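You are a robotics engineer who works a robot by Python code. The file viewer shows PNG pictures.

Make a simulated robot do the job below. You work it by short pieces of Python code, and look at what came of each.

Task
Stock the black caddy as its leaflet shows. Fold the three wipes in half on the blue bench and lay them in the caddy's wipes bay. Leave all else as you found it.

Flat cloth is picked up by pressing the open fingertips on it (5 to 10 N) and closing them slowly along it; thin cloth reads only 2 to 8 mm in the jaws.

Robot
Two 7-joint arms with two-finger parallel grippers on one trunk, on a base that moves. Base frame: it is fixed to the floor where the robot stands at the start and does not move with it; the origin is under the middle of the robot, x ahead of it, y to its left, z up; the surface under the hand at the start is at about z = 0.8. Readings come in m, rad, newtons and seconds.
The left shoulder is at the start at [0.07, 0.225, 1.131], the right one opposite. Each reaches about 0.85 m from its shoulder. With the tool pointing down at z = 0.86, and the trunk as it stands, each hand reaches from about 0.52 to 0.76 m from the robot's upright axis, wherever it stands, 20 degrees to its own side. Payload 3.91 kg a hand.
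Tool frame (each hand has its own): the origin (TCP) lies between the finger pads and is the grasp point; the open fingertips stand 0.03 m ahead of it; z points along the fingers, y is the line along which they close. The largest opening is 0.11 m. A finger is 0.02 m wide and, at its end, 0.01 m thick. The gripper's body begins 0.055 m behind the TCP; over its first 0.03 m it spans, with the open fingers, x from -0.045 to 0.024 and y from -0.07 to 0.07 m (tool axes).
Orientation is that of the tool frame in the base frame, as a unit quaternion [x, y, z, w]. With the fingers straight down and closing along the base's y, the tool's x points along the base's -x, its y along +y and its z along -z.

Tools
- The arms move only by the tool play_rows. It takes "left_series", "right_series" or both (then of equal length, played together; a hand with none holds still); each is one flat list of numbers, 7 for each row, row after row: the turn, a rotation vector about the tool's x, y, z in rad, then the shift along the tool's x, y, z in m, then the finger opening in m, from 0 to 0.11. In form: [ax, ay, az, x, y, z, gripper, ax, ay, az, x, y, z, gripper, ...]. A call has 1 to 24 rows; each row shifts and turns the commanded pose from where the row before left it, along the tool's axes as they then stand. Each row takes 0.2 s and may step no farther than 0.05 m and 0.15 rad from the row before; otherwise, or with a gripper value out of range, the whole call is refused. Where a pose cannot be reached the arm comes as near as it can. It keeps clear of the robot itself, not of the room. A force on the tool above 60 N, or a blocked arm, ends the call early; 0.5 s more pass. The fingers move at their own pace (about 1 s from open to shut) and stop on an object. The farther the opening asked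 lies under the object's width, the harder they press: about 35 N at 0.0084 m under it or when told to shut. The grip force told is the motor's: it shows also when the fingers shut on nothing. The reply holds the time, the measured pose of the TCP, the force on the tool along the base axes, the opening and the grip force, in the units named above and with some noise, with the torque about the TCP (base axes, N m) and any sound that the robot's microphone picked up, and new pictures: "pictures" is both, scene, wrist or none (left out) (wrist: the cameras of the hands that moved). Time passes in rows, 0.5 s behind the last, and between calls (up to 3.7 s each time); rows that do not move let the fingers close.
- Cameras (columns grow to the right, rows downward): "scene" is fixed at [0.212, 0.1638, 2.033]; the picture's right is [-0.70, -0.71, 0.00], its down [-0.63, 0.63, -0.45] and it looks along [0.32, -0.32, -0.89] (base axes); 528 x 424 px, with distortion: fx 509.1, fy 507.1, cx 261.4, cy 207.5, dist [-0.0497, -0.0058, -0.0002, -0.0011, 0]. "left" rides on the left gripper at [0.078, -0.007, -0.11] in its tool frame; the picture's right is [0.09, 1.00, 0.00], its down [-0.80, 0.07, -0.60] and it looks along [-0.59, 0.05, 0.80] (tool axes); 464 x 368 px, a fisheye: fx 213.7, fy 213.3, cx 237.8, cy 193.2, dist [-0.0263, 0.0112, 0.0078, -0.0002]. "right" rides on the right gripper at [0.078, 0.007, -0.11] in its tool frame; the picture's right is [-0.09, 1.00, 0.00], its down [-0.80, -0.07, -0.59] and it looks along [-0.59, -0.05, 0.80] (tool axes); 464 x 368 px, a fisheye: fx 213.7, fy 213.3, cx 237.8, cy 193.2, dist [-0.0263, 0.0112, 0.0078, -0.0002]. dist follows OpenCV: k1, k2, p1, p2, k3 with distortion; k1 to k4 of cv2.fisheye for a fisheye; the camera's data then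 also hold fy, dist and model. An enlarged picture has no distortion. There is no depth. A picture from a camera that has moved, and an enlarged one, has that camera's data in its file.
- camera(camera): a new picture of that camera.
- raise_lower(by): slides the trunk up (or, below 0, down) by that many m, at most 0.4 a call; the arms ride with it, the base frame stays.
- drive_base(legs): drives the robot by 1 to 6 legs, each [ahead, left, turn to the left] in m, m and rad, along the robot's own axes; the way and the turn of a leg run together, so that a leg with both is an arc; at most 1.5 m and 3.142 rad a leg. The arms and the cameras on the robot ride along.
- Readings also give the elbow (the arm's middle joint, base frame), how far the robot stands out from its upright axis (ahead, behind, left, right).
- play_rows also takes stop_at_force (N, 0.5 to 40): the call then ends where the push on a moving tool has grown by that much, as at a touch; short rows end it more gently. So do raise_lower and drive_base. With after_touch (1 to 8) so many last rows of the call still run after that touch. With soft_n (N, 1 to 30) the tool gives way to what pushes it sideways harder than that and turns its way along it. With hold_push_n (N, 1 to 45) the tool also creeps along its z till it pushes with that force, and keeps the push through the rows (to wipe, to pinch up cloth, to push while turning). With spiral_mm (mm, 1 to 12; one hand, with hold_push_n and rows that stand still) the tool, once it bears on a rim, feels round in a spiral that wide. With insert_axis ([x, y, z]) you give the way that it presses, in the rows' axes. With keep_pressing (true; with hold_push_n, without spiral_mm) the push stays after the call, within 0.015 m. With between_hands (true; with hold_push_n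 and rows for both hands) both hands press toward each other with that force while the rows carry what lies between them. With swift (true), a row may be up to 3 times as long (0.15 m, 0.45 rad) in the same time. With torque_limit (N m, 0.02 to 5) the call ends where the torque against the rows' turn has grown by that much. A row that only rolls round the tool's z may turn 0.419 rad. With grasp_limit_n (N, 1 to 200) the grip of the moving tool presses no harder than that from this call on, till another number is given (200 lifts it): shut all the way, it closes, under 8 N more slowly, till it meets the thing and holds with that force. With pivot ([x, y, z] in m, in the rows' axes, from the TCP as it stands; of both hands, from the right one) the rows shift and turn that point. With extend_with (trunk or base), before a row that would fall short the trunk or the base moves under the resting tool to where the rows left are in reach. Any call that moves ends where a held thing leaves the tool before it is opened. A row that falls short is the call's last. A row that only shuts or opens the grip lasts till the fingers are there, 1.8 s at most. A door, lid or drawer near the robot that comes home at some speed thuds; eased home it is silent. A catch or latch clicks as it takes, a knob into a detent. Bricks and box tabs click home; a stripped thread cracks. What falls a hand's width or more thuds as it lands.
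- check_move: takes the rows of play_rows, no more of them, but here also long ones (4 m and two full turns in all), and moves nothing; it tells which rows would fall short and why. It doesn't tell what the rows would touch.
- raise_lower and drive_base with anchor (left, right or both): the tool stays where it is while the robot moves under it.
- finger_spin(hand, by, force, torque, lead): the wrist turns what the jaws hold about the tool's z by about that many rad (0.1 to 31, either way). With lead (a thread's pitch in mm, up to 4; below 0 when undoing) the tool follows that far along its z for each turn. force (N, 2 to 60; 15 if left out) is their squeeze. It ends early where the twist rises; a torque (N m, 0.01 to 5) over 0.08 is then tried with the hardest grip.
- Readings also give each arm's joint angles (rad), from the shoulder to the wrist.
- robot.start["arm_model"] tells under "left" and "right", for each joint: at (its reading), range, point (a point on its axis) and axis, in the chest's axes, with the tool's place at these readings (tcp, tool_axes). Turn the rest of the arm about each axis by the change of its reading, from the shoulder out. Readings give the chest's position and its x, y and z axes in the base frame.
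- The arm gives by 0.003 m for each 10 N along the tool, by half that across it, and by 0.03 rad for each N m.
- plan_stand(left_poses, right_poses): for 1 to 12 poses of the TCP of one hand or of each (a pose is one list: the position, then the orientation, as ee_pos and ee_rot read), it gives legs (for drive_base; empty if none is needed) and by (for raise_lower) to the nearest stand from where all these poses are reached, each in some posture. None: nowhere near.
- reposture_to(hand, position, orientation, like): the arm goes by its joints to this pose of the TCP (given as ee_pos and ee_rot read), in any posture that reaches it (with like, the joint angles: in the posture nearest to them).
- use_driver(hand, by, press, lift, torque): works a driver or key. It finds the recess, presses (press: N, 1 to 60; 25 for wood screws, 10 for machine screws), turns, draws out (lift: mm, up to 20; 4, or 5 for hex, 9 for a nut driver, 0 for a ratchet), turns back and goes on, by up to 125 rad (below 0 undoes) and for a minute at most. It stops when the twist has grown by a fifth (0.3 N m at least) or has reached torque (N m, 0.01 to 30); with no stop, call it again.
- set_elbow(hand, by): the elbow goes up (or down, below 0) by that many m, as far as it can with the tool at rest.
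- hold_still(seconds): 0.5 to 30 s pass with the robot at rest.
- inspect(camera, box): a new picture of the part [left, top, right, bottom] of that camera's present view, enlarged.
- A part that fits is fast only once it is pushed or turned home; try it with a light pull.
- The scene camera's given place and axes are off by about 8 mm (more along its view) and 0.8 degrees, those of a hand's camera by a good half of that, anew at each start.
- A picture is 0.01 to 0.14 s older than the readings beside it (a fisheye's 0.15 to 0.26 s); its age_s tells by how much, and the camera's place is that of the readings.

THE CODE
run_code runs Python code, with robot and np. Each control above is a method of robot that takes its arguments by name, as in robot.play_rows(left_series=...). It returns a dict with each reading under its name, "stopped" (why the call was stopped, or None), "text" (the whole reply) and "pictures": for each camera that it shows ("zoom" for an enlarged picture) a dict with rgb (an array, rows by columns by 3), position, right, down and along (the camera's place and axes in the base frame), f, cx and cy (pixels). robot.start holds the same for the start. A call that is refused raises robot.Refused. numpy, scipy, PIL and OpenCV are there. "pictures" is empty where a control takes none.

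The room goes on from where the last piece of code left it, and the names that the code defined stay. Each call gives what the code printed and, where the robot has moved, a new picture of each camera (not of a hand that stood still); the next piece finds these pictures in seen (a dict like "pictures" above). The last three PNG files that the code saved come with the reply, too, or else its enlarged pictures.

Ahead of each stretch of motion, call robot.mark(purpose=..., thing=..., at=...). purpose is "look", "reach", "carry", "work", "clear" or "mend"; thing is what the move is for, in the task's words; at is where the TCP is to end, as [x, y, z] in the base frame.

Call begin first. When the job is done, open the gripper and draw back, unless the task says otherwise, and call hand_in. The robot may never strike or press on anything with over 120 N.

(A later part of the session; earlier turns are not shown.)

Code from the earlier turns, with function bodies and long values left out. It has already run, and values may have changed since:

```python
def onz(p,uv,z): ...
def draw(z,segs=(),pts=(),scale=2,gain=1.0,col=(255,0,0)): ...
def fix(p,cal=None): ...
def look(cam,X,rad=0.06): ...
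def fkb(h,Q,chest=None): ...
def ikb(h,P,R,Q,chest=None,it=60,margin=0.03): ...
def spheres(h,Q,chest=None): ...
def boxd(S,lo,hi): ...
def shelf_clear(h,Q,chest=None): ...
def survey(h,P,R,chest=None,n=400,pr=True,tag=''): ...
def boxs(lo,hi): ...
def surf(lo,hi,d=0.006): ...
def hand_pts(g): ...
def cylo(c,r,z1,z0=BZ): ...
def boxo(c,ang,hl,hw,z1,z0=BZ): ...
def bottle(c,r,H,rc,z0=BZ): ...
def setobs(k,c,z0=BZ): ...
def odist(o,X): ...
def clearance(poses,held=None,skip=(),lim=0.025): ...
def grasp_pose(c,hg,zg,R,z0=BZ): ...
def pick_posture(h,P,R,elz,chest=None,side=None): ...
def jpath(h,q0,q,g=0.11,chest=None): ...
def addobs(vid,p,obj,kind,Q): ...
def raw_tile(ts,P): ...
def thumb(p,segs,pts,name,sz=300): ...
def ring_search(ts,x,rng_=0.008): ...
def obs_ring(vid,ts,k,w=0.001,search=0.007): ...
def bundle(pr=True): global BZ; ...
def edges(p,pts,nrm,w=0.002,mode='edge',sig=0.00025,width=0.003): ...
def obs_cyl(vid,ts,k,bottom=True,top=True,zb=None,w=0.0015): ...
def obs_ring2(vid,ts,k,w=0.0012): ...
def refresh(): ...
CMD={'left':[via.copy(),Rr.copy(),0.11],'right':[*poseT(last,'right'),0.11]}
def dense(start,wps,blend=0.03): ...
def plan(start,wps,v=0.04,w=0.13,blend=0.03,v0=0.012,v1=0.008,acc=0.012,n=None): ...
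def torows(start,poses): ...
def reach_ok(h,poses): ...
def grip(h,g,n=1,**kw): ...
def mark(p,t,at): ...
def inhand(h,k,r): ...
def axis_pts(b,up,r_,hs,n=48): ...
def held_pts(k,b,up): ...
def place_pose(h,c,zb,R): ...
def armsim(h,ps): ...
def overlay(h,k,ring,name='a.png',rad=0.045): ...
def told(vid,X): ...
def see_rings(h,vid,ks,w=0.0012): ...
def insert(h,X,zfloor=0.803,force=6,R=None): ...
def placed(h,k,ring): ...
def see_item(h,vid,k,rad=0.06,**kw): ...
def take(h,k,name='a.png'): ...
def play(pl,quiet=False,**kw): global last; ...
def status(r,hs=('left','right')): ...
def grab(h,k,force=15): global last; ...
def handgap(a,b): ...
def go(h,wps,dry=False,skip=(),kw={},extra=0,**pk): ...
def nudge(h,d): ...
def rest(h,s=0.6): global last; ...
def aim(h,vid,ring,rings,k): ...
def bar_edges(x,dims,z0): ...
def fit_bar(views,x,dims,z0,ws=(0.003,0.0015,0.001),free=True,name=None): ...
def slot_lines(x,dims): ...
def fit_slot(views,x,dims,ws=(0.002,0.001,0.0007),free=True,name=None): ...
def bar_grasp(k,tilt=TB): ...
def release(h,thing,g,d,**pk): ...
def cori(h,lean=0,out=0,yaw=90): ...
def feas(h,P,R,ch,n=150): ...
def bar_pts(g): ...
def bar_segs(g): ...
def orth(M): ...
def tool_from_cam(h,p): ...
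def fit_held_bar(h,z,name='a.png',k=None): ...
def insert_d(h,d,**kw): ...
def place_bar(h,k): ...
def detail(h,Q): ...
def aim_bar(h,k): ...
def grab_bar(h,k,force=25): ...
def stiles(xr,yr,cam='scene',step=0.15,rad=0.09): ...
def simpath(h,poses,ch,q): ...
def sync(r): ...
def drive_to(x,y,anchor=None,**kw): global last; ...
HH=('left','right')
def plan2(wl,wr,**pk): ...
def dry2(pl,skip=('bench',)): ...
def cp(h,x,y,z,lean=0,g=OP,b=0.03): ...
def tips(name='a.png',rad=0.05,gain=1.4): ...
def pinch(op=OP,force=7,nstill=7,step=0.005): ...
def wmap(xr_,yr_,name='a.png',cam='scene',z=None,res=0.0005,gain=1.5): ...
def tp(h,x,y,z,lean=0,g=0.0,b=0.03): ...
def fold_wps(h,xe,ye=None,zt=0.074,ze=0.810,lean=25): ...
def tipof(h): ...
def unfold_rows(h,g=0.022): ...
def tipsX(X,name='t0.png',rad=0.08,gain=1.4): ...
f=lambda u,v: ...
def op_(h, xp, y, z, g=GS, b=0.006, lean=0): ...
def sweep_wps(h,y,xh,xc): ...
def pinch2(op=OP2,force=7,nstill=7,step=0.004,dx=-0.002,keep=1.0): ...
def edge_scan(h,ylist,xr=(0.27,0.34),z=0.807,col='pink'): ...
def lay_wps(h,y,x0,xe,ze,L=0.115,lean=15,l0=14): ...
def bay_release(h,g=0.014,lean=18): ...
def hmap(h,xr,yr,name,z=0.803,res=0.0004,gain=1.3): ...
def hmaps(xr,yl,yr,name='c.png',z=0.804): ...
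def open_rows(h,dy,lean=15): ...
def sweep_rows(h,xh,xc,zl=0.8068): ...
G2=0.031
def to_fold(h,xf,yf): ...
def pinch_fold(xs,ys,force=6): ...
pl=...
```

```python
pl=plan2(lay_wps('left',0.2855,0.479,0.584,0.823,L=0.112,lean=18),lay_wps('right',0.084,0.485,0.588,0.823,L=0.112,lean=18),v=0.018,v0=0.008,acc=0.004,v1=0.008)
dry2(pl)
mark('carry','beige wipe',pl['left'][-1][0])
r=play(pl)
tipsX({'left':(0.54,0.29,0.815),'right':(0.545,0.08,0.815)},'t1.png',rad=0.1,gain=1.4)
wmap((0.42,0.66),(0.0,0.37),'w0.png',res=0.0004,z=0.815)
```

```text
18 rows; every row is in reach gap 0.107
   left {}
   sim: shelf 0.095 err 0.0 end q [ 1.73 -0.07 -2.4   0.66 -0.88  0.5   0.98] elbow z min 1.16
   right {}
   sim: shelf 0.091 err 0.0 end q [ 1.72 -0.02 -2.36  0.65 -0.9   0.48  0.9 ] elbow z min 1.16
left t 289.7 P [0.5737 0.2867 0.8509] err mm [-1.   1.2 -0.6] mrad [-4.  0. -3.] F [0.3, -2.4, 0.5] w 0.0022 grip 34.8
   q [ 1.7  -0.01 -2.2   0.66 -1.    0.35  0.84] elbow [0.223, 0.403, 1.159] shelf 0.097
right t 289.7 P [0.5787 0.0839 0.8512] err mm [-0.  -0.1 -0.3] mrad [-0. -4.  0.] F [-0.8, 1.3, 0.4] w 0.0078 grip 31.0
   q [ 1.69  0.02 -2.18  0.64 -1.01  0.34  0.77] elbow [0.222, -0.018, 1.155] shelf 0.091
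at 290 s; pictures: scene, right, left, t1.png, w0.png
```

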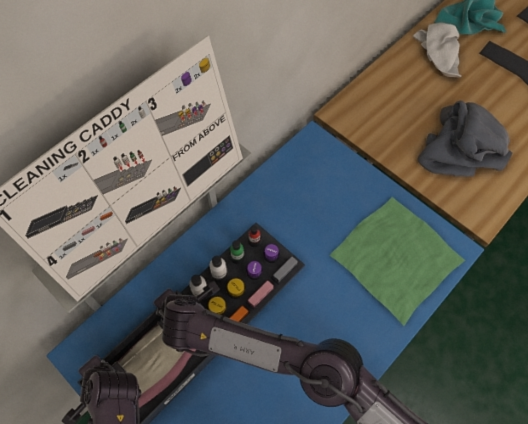

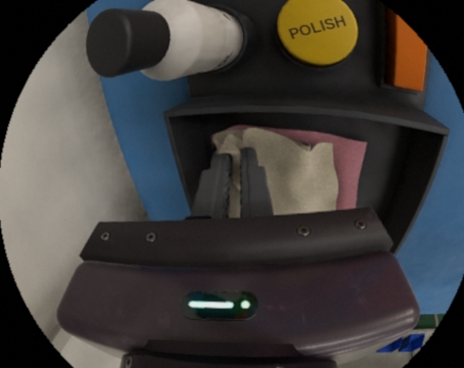

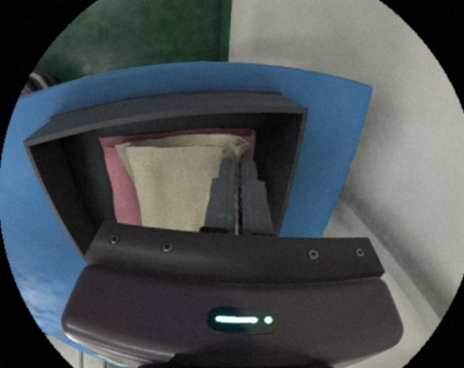

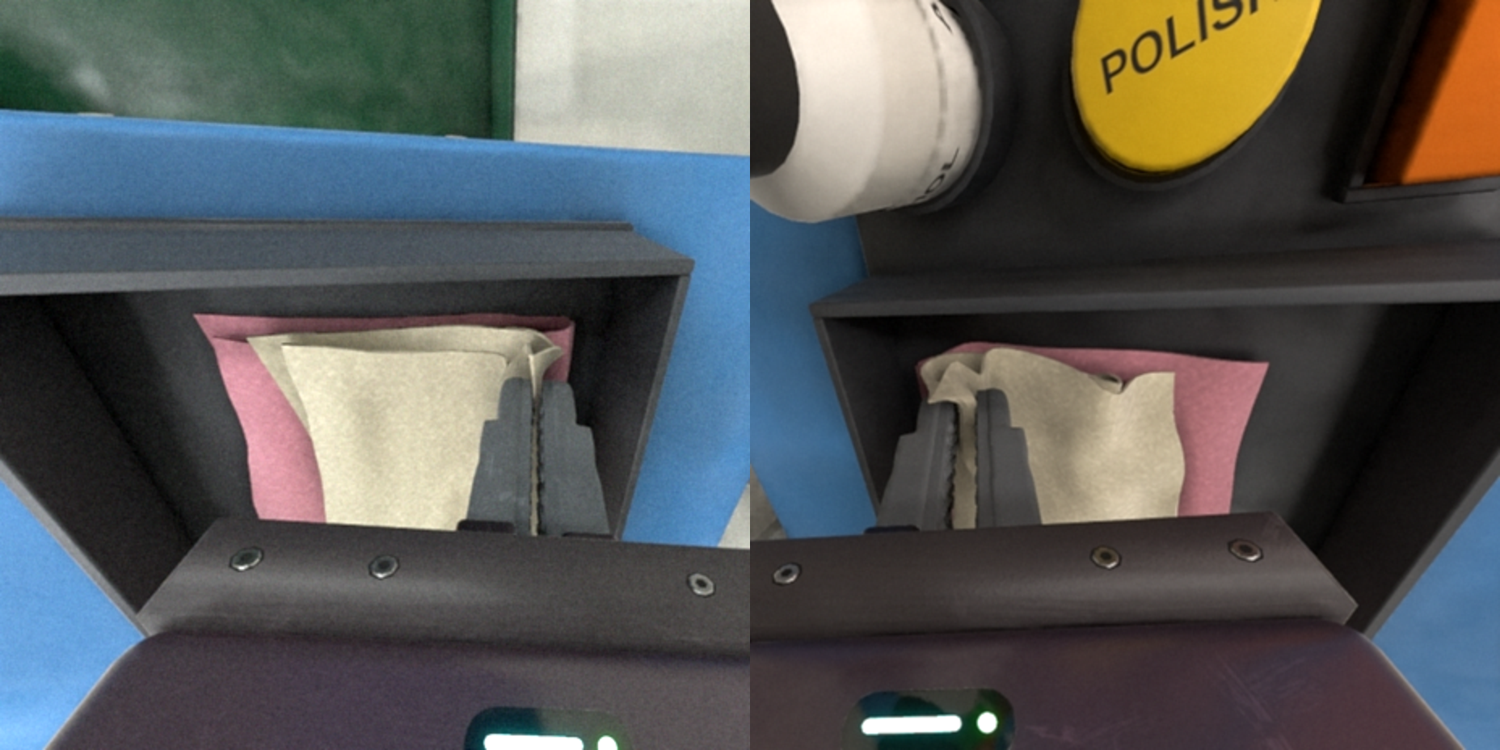

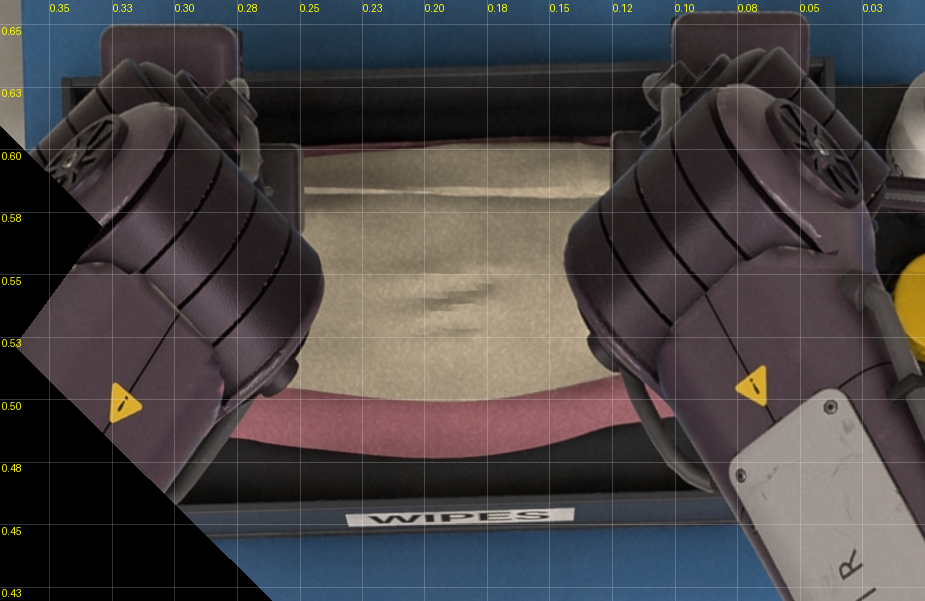

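```python
Lk=fix(look('left',np.array([0.54,0.29,0.815]),0.1)); Rk=fix(look('right',np.array([0.545,0.08,0.815]),0.1)); k=464/750
for z in (0.813,0.82):
    print(z,onz(Lk,np.array([(283,345),(247,337),(505,355),(533,352),(562,352),(195,314),(575,322)])*k,z).round(4))
    print(z,onz(Rk,np.array([(1174-750,373),(1122-750,390),(990-750,349),(925-750,365),(1268-750,363)])*k,z).round(4))
tipsX({'left':(0.57,0.30,0.818),'right':(0.575,0.07,0.818)},'t1.png',rad=0.045,gain=1.4)
z=look('scene',np.array([0.56,0.19,0.82]),0.075); draw(z,gain=1.6).save('s.png')
```

```text
0.813 [[0.5049 0.3096 0.813 ]
 [0.4964 0.3124 0.813 ]
 [0.5732 0.3026 0.813 ]
 [0.5836 0.3032 0.813 ]
 [0.5948 0.3026 0.813 ]
 [0.486  0.3194 0.813 ]
 [0.5983 0.3138 0.813 ]]
0.813 [[0.5197 0.0678 0.813 ]
 [0.5343 0.0745 0.813 ]
 [0.5794 0.062  0.813 ]
 [0.6054 0.0689 0.813 ]
 [0.4956 0.0635 0.813 ]]
0.82 [[0.5064 0.3125 0.82  ]
 [0.4983 0.3152 0.82  ]
 [0.5712 0.3059 0.82  ]
 [0.5811 0.3065 0.82  ]
 [0.5918 0.3059 0.82  ]
 [0.4884 0.3218 0.82  ]
 [0.5951 0.3165 0.82  ]]
0.82 [[0.5205 0.0649 0.82  ]
 [0.5344 0.0712 0.82  ]
 [0.5772 0.0594 0.82  ]
 [0.6019 0.066  0.82  ]
 [0.4976 0.0608 0.82  ]]
at 290 s; pictures: t1.png, s.png
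```

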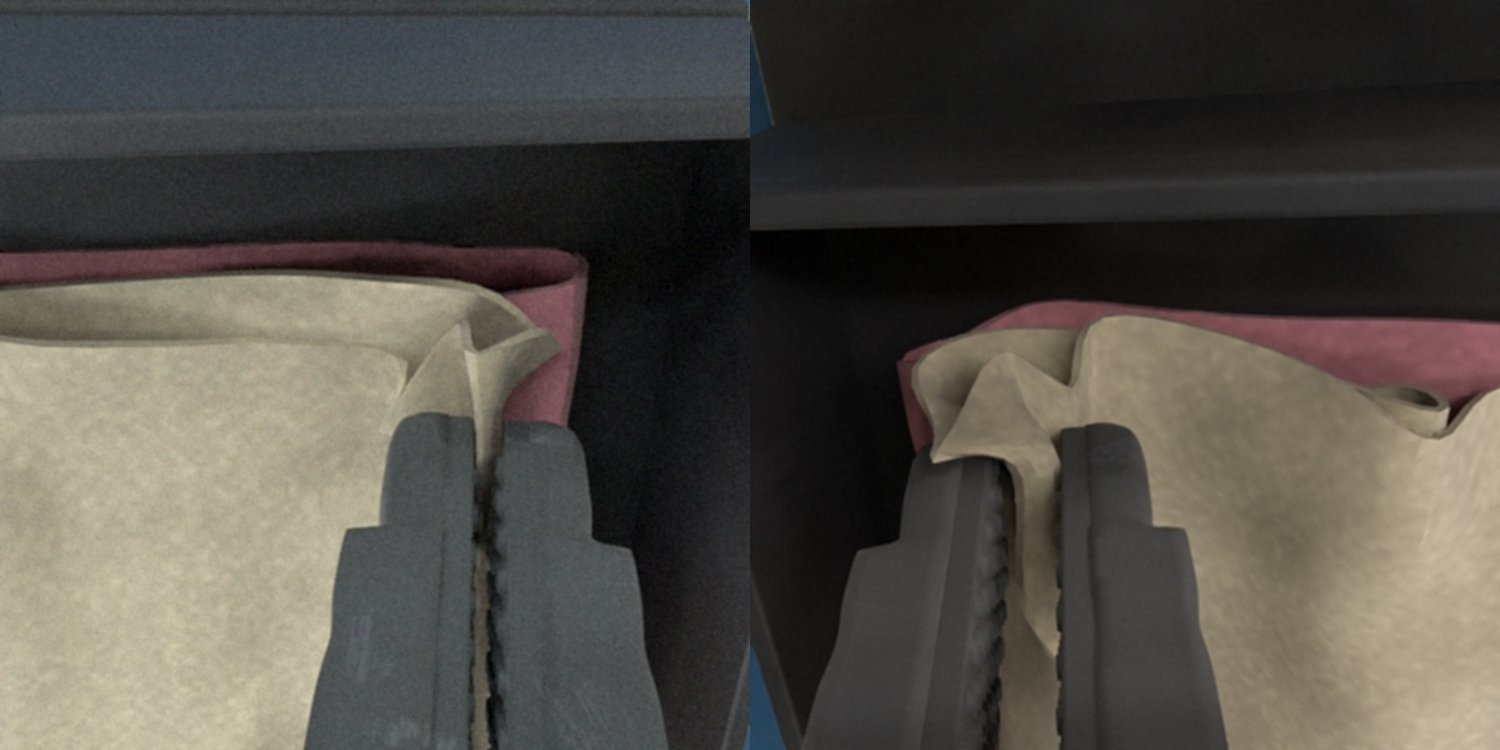

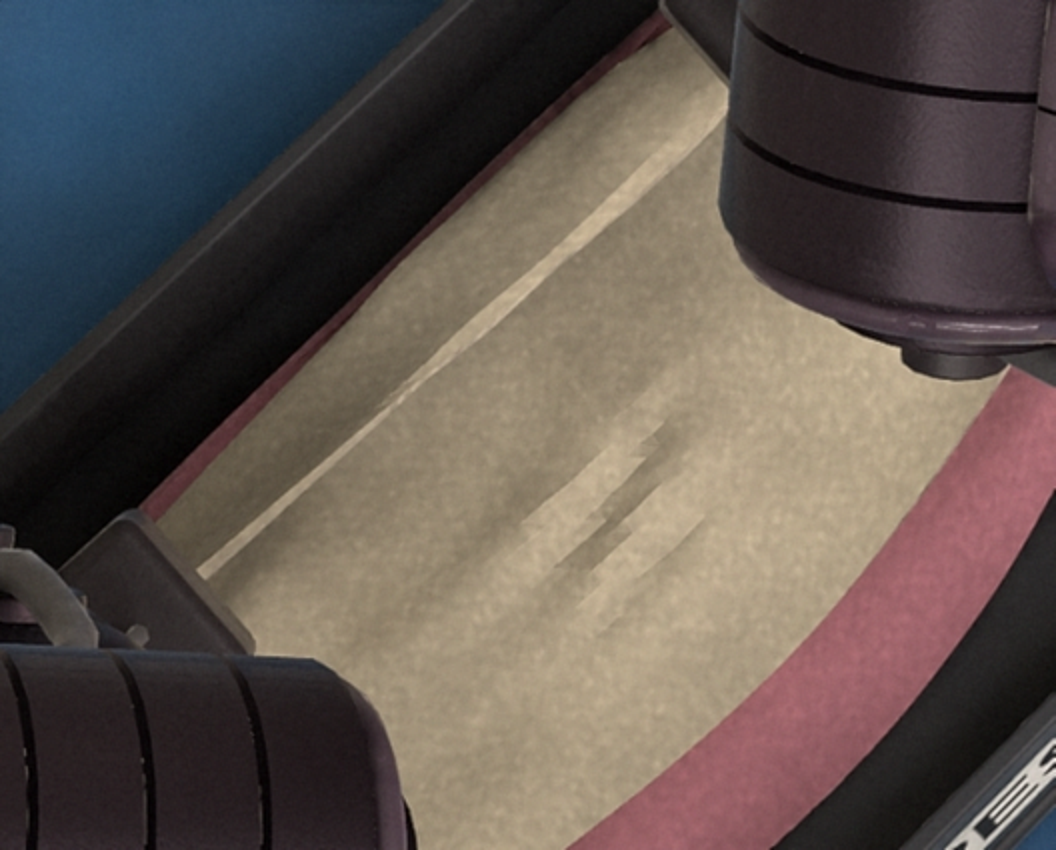

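```python
def up_wps(h,y,dx): return [tp(h,0.565+dx,y,0.862,16,0.0,0.03),tp(h,0.515+dx,y,0.935,7,0.0,0.02),tp(h,0.472+dx,y,0.940,0,0.0,0)]
pl=plan2(up_wps('left',0.2855,0),up_wps('right',0.084,0.004),v=0.018,v0=0.008,acc=0.004,v1=0.008)
dry2(pl)
mark('mend','beige wipe',pl['left'][-1][0])
r=play(pl); rest('left',1.0)
tipsX({'left':(0.49,0.30,0.86),'right':(0.495,0.07,0.86)},'t1.png',rad=0.09,gain=1.4)
wmap((0.42,0.66),(0.0,0.37),'w0.png',res=0.0004,z=0.825)
```

```text
13 rows; every row is in reach gap 0.108
   left {}
   sim: shelf 0.078 err 0.0 end q [ 1.98  0.03 -2.14  0.86 -1.43  0.66  0.76] elbow z min 1.16
   right {}
   sim: shelf 0.074 err 0.0 end q [ 1.97  0.08 -2.15  0.86 -1.44  0.65  0.7 ] elbow z min 1.16
left t 292.9 P [0.4705 0.2875 0.9697] err mm [-1.5  2.  -0.3] mrad [ 0. -0.  3.] F [-0.4, -2.3, 0.0] w 0.0022 grip 36.0
   q [ 2.04  0.06 -2.23  0.97 -1.32  0.73  0.86] elbow [0.198, 0.423, 1.256] shelf 0.108
right t 292.9 P [0.4751 0.0842 0.9698] err mm [-0.9  0.2 -0.2] mrad [-4.  1.  3.] F [0.4, -0.6, -1.4] w 0.008 grip 31.3
   q [ 2.05  0.07 -2.28  0.96 -1.3   0.76  0.82] elbow [0.194, -0.034, 1.258] shelf 0.103
left t 293.9 P [0.4704 0.2876 0.9697] err mm [-1.6  2.1 -0.3] mrad [ 0. -0.  3.] F [-0.4, -2.6, 0.0] w 0.0022 grip 35.1
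   q [ 2.04  0.06 -2.23  0.97 -1.32  0.73  0.86] elbow [0.198, 0.423, 1.256] shelf 0.108
at 294 s; pictures: scene, right, left, t1.png, w0.png
```

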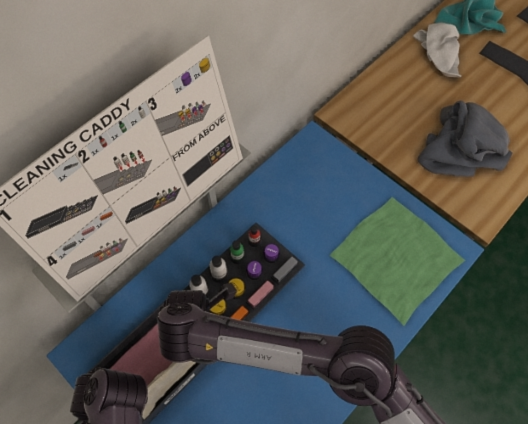

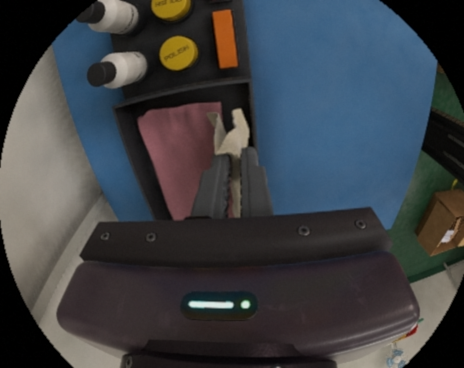

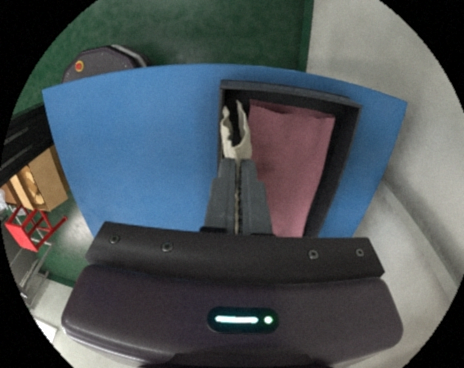

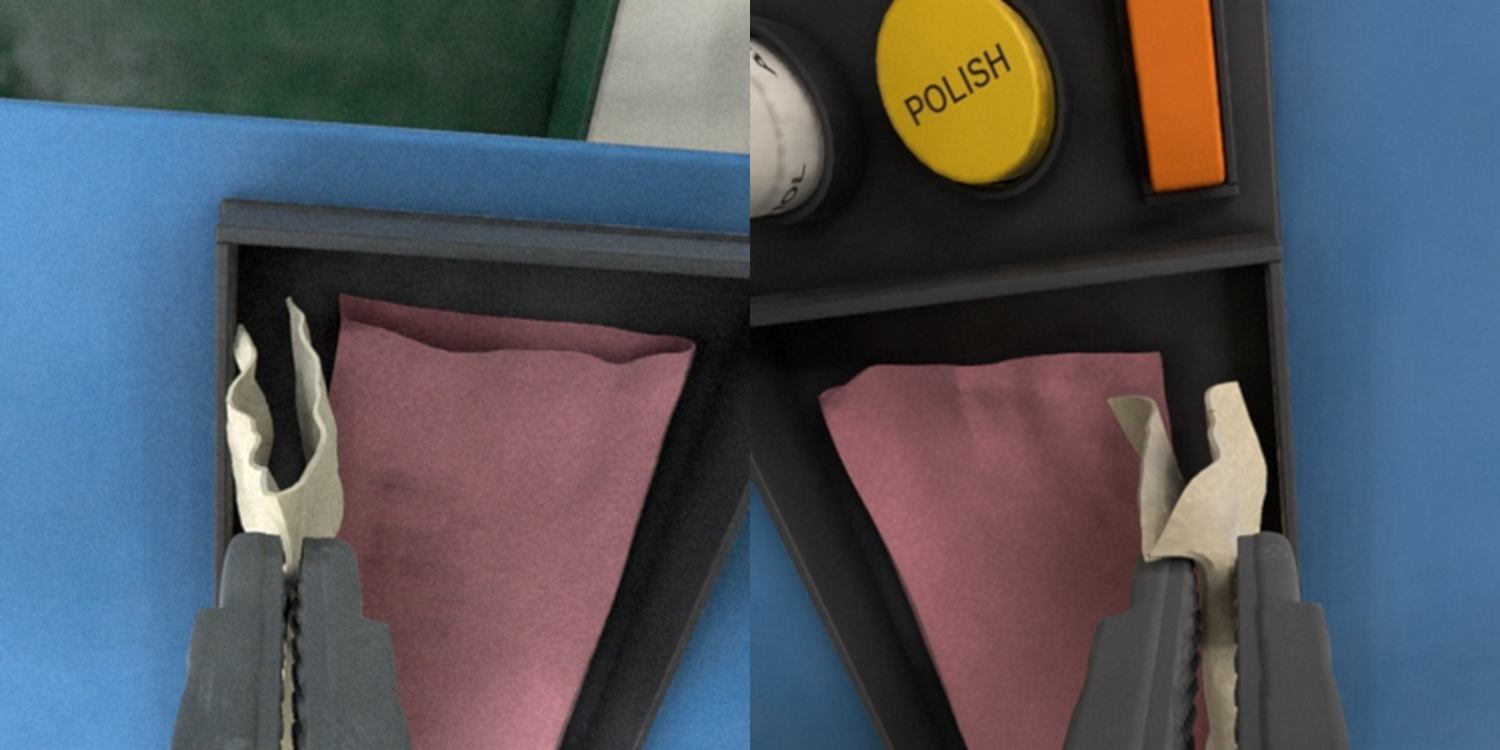

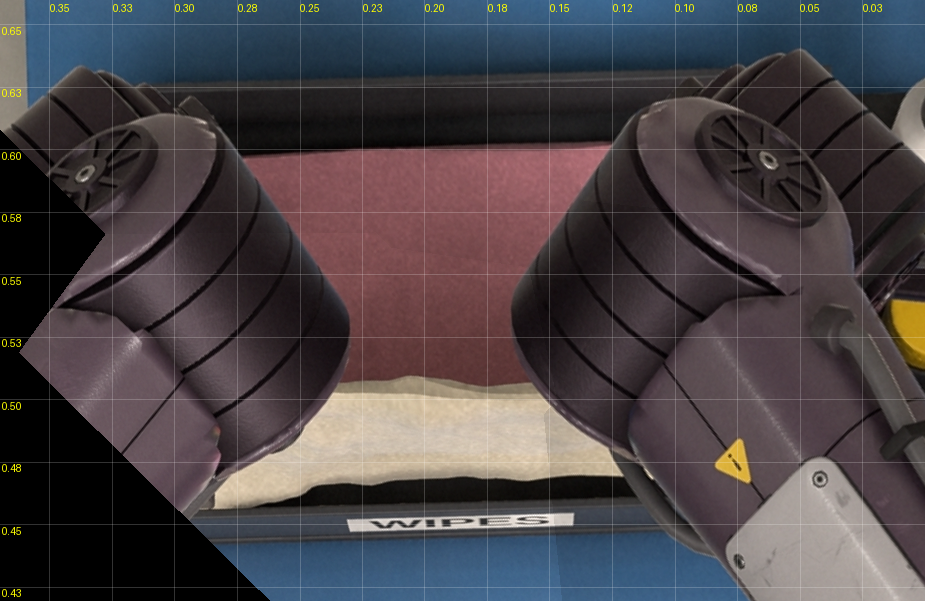

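```python
def rev_wps(h,y,dx,dz=0.0,lean=24):
    return [tp(h,0.555+dx,y,0.947+dz,lean-4,0.0,0.025),tp(h,0.595+dx,y,0.937+dz,lean,0.0,0.008),tp(h,0.595+dx,y,0.918+dz,lean,0.0,0.008),tp(h,0.583+dx,y,0.907+dz,lean-3,0.0,0.01),tp(h,0.553+dx,y,0.885+dz,lean-10,0.0,0.02),tp(h,0.513+dx,y,0.848+dz,7,0.0,0.02),tp(h,0.490+dx,y,0.821+dz,3,0.0,0)]
for lean in (22,26):
    pl=plan2(rev_wps('left',0.284,0,lean=lean),rev_wps('right',0.084,0.004,lean=lean),v=0.015,v0=0.008,acc=0.004,v1=0.008)
    dry2(pl)
for p in pl['left']: print((p[0]+0.03*p[1][:,2]).round(3))
```

```text
20 rows; every row is in reach gap 0.106
   left {('hand', 'bay'): (0.0134, 19)}
   sim: shelf 0.064 err 0.0 end q [ 1.8   0.04 -2.24  0.91 -1.13  0.54  0.93] elbow z min 1.19
   right {('hand', 'bay'): (0.0123, 19)}
   sim: shelf 0.061 err 0.0 end q [ 1.81  0.09 -2.27  0.93 -1.1   0.55  0.9 ] elbow z min 1.19
20 rows; every row is in reach gap 0.106
   left {('hand', 'bay'): (0.0134, 19)}
   sim: shelf 0.079 err 0.0 end q [ 1.8   0.04 -2.25  0.91 -1.12  0.54  0.94] elbow z min 1.19
   right {('hand', 'bay'): (0.0123, 19)}
   sim: shelf 0.072 err 0.0 end q [ 1.81  0.09 -2.28  0.93 -1.1   0.55  0.9 ] elbow z min 1.19
[0.483 0.285 0.941]
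[0.499 0.285 0.942]
[0.515 0.285 0.943]
[0.532 0.284 0.945]
[0.549 0.284 0.945]
[0.565 0.284 0.944]
[0.58  0.284 0.941]
[0.593 0.284 0.935]
[0.594 0.284 0.921]
[0.585 0.284 0.909]
[0.572 0.284 0.899]
[0.559 0.284 0.889]
[0.547 0.284 0.879]
[0.535 0.284 0.869]
[0.524 0.284 0.858]
[0.513 0.284 0.847]
[0.505 0.284 0.838]
[0.498 0.284 0.831]
[0.493 0.284 0.825]
[0.49  0.284 0.821]
at 294 s; pictures: scene
```

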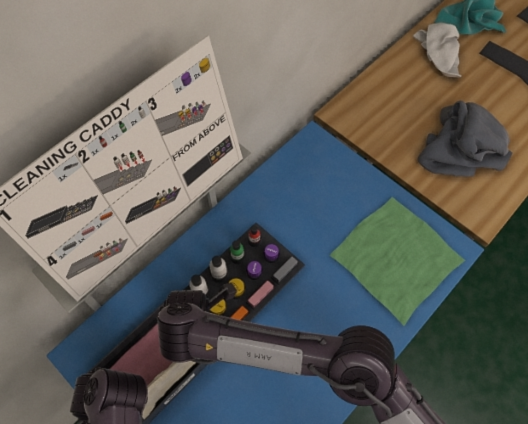

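```python
WL=rev_wps('left',0.284,0,lean=25); WR=rev_wps('right',0.084,0.004,lean=25)
pl=plan2(WL[:2],WR[:2],v=0.018,v0=0.008,acc=0.004,v1=0.008)
mark('mend','beige wipe',WL[-1][0])
r=play(pl)
tipsX({'left':(0.57,0.30,0.86),'right':(0.575,0.07,0.86)},'t1.png',rad=0.09,gain=1.4)
wmap((0.42,0.66),(0.0,0.37),'w0.png',res=0.0004,z=0.825)
```

```text
left t 297.1 P [0.5812 0.2855 0.9636] err mm [-1.1  1.5 -0.6] mrad [-2.  0. -2.] F [-1.2, -1.6, -0.6] w 0.0022 grip 34.8
   q [ 1.95  0.07 -2.2   0.87 -1.02  0.34  0.93] elbow [0.208, 0.426, 1.231] shelf 0.079
right t 297.1 P [0.5866 0.0843 0.9639] err mm [ 0.3  0.3 -0.3] mrad [-1.  2. -2.] F [-0.9, -0.5, 0.0] w 0.0076 grip 30.5
   q [ 1.95  0.09 -2.23  0.86 -1.    0.36  0.89] elbow [0.205, -0.039, 1.231] shelf 0.069
at 297 s; pictures: scene, right, left, t1.png, w0.png
```

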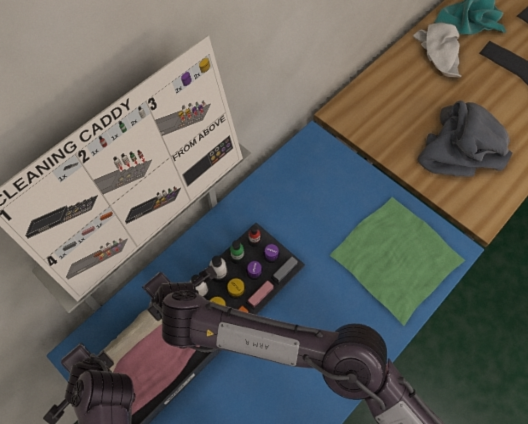

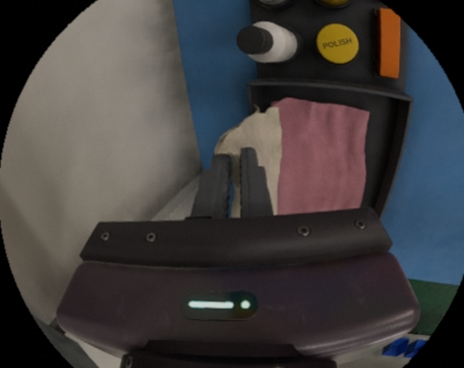

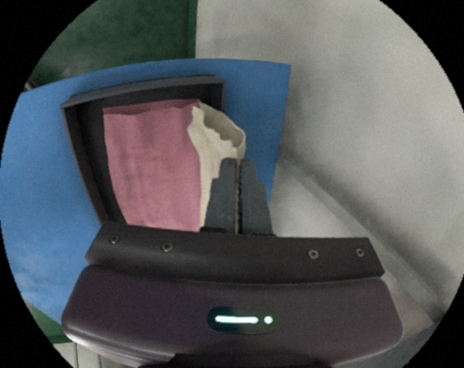

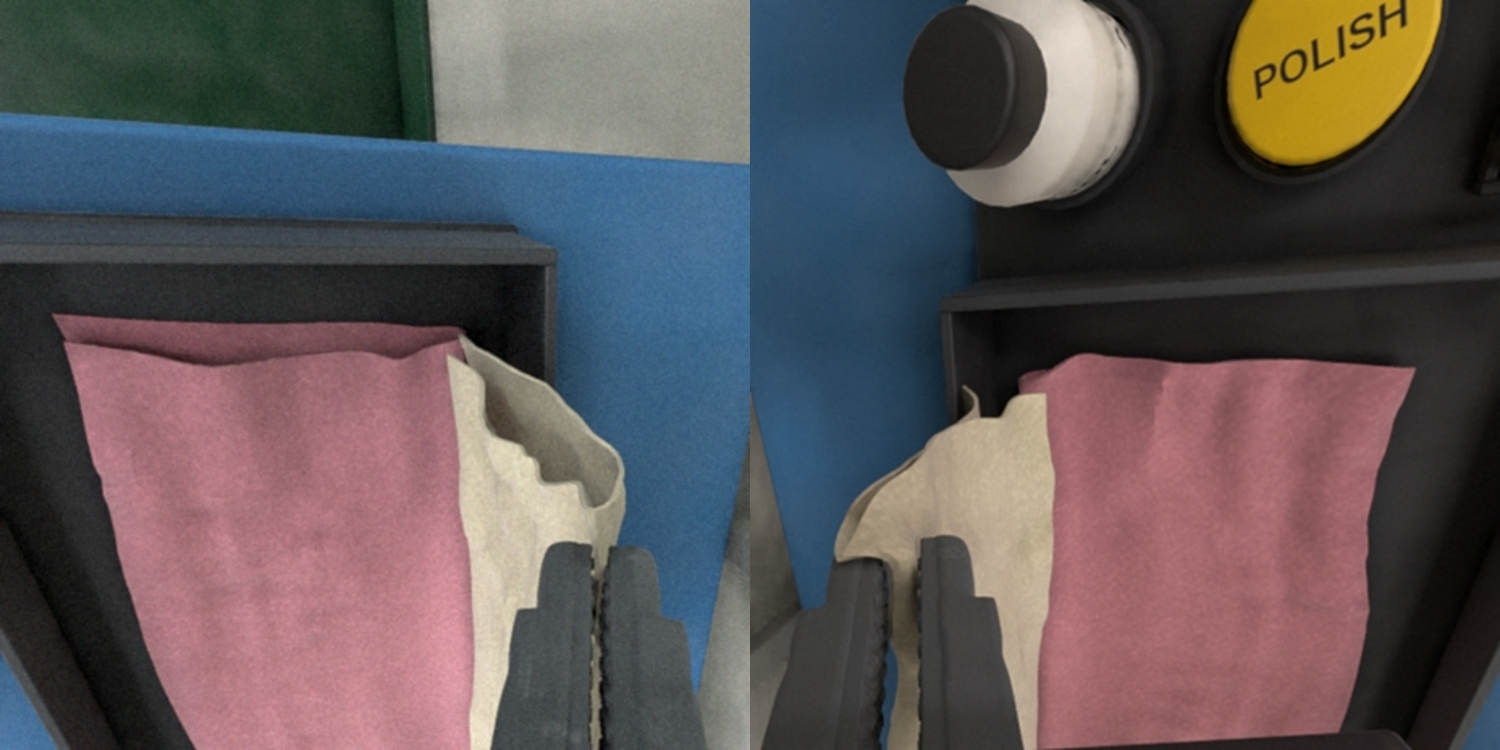

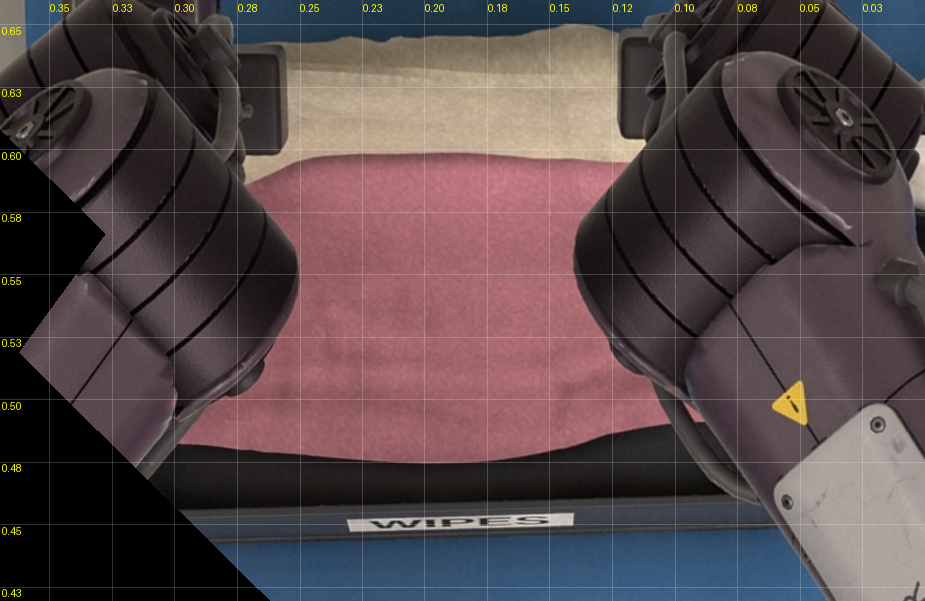

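```python
def rev2(h,y,dx,dz=0.0,lean=25):
    return [tp(h,0.595+dx,y,0.920+dz,lean,0.0,0.006),tp(h,0.581+dx,y,0.910+dz,lean-3,0.0,0.01),tp(h,0.551+dx,y,0.888+dz,lean-10,0.0,0.02),tp(h,0.511+dx,y,0.849+dz,7,0.0,0.02),tp(h,0.488+dx,y,0.821+dz,3,0.0,0)]
pl=plan2(rev2('left',0.284,0),rev2('right',0.084,0.004),v=0.015,v0=0.006,acc=0.004,v1=0.008)
r=play(pl)
tipsX({'left':(0.535,0.29,0.815),'right':(0.54,0.08,0.815)},'t1.png',rad=0.09,gain=1.4)
wmap((0.42,0.66),(0.0,0.37),'w0.png',res=0.0004,z=0.817)
```

```text
left t 300.5 P [0.4862 0.2848 0.8501] err mm [-0.2  0.8 -0.9] mrad [-3.  1. -0.] F [-0.6, -0.5, -0.4] w 0.0022 grip 34.9
   q [ 1.79  0.08 -2.17  0.94 -1.17  0.48  0.91] elbow [0.22, 0.43, 1.186] shelf 0.125
right t 300.5 P [0.4906 0.0837 0.8507] err mm [ 0.2 -0.3 -0.3] mrad [-7.  0. -0.] F [0.2, -1.5, 0.7] w 0.0078 grip 30.8
   q [ 1.8   0.11 -2.21  0.94 -1.15  0.49  0.88] elbow [0.216, -0.045, 1.189] shelf 0.121
at 300 s; pictures: scene, right, left, t1.png, w0.png
```

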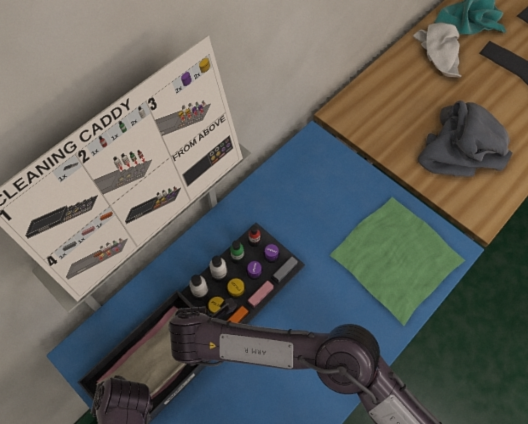

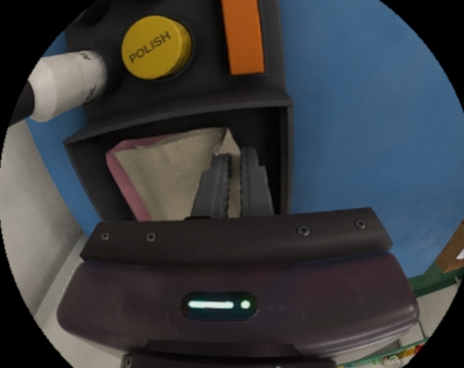

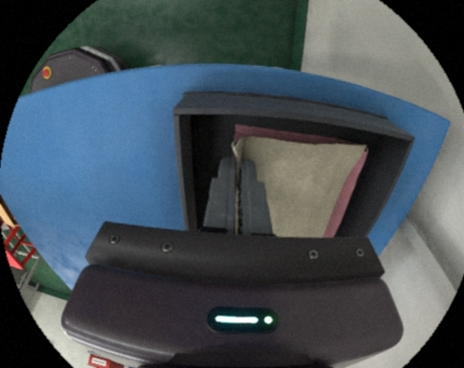

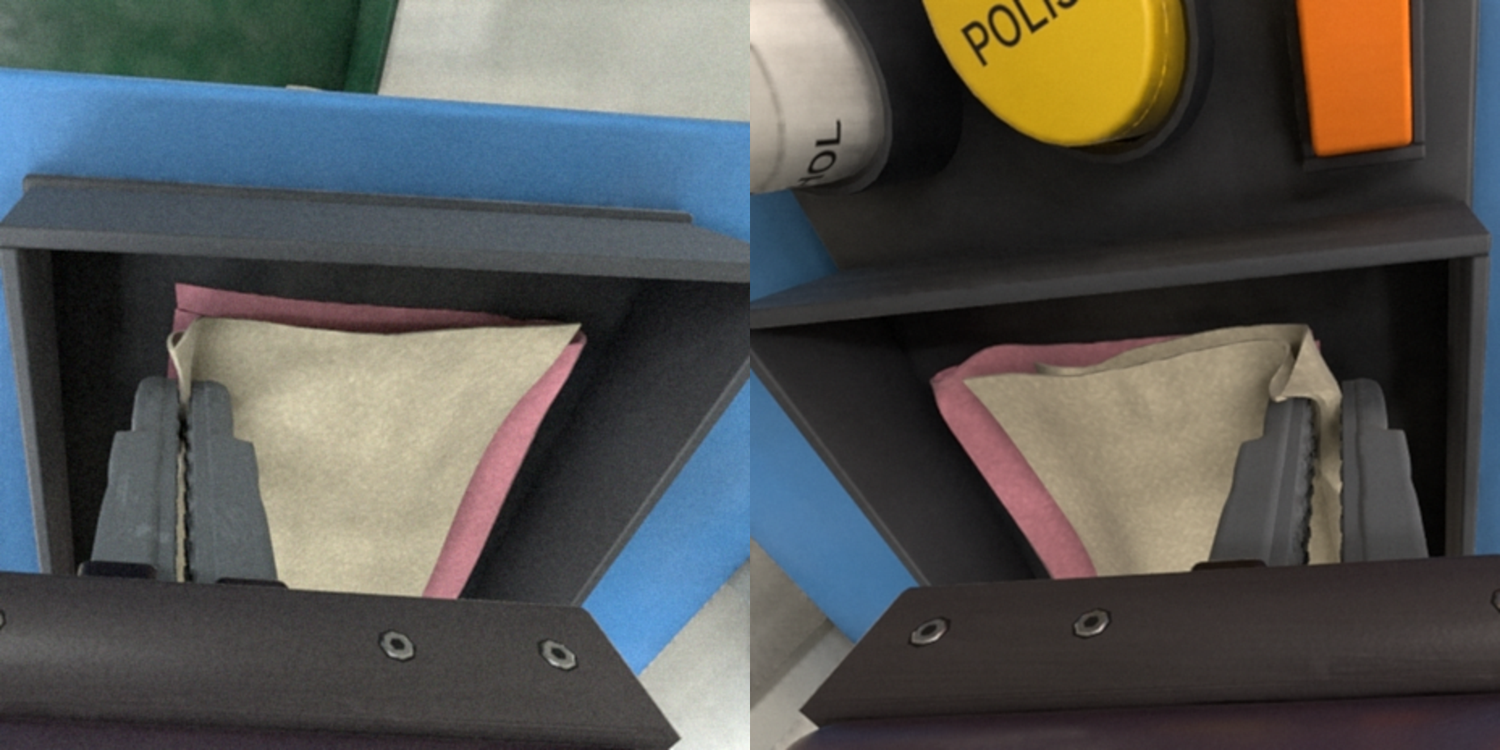

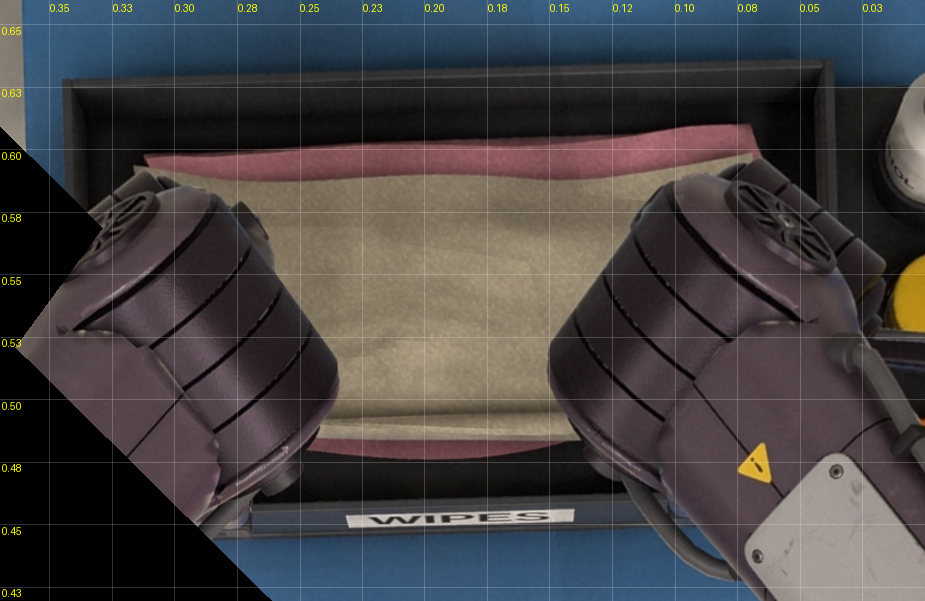

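```python
tipsX({'left':(0.575,0.305,0.815),'right':(0.578,0.068,0.815)},'t1.png',rad=0.035,gain=1.6)
Rk=fix(look('right',np.array([0.54,0.08,0.815]),0.09)); k=464/750
print(onz(Rk,np.array([(1037-750,365),(964-750,378)])*k,0.817).round(4))
```

```text
[[0.5721 0.0656 0.817 ]
 [0.5955 0.0681 0.817 ]]
at 300 s; pictures: t1.png
```

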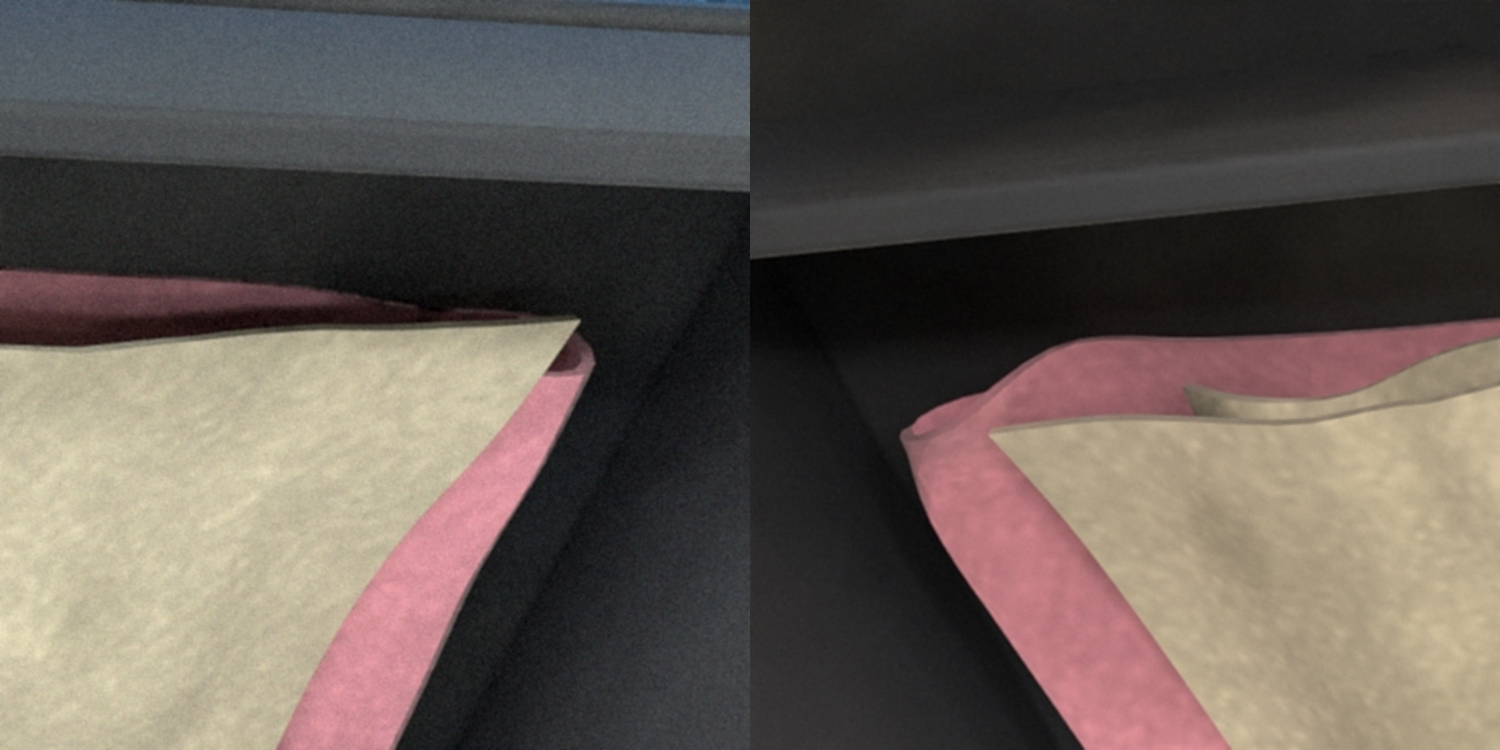

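```python
pl={}
for h,g in (('left',0.016),('right',0.020)):
    x,y,z=tipof(h)
    a=[tp(h,x-0.001,y,z,3,g-0.005)[:3],tp(h,x-0.001,y,z+0.001,3,g)[:3],tp(h,x-0.001,y,z+0.003,3,g)[:3],tp(h,x-0.003,y,z+0.010,3,g)[:3]]
    pl[h]=a+plan(a[-1],[tp(h,x-0.006,y,0.875,3,g,0)],v=0.02,v0=0.01,v1=0.02,n=3)
dry2(pl)
mark('clear','beige wipe',pl['left'][-1][0])
r=play(pl)
tipsX({'left':(0.535,0.29,0.815),'right':(0.54,0.08,0.815)},'t1.png',rad=0.09,gain=1.4)
wmap((0.14,0.47),(-0.60,-0.27),'w0.png',res=0.0004)
```

```text
7 rows; every row is in reach gap 0.106
   left {('hand', 'bay'): (0.005, 1)}
   sim: shelf 0.107 err 0.0 end q [ 1.89  0.08 -2.16  0.96 -1.25  0.53  0.9 ] elbow z min 1.18
   right {('hand', 'bay'): (0.0038, 0)}
   sim: shelf 0.104 err 0.0 end q [ 1.9   0.13 -2.19  0.98 -1.22  0.55  0.86] elbow z min 1.19
left t 302.4 P [0.4797 0.2857 0.9045] err mm [-0.7  1.7 -0.5] mrad [-3.  1. -0.] F [0.8, -0.7, -0.5] w 0.0164 grip 0.1
   q [ 1.91  0.1  -2.17  1.01 -1.22  0.54  0.92] elbow [0.211, 0.437, 1.221] shelf 0.111
right t 302.4 P [0.4846 0.0839 0.9044] err mm [ 0.2 -0.1 -0.6] mrad [-6.  1.  3.] F [-0.4, 0.4, -0.6] w 0.0198 grip 0.0
   q [ 1.91  0.13 -2.17  1.   -1.24  0.53  0.86] elbow [0.208, -0.052, 1.219] shelf 0.107
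at 302 s; pictures: scene, right, left, t1.png, w0.png
```

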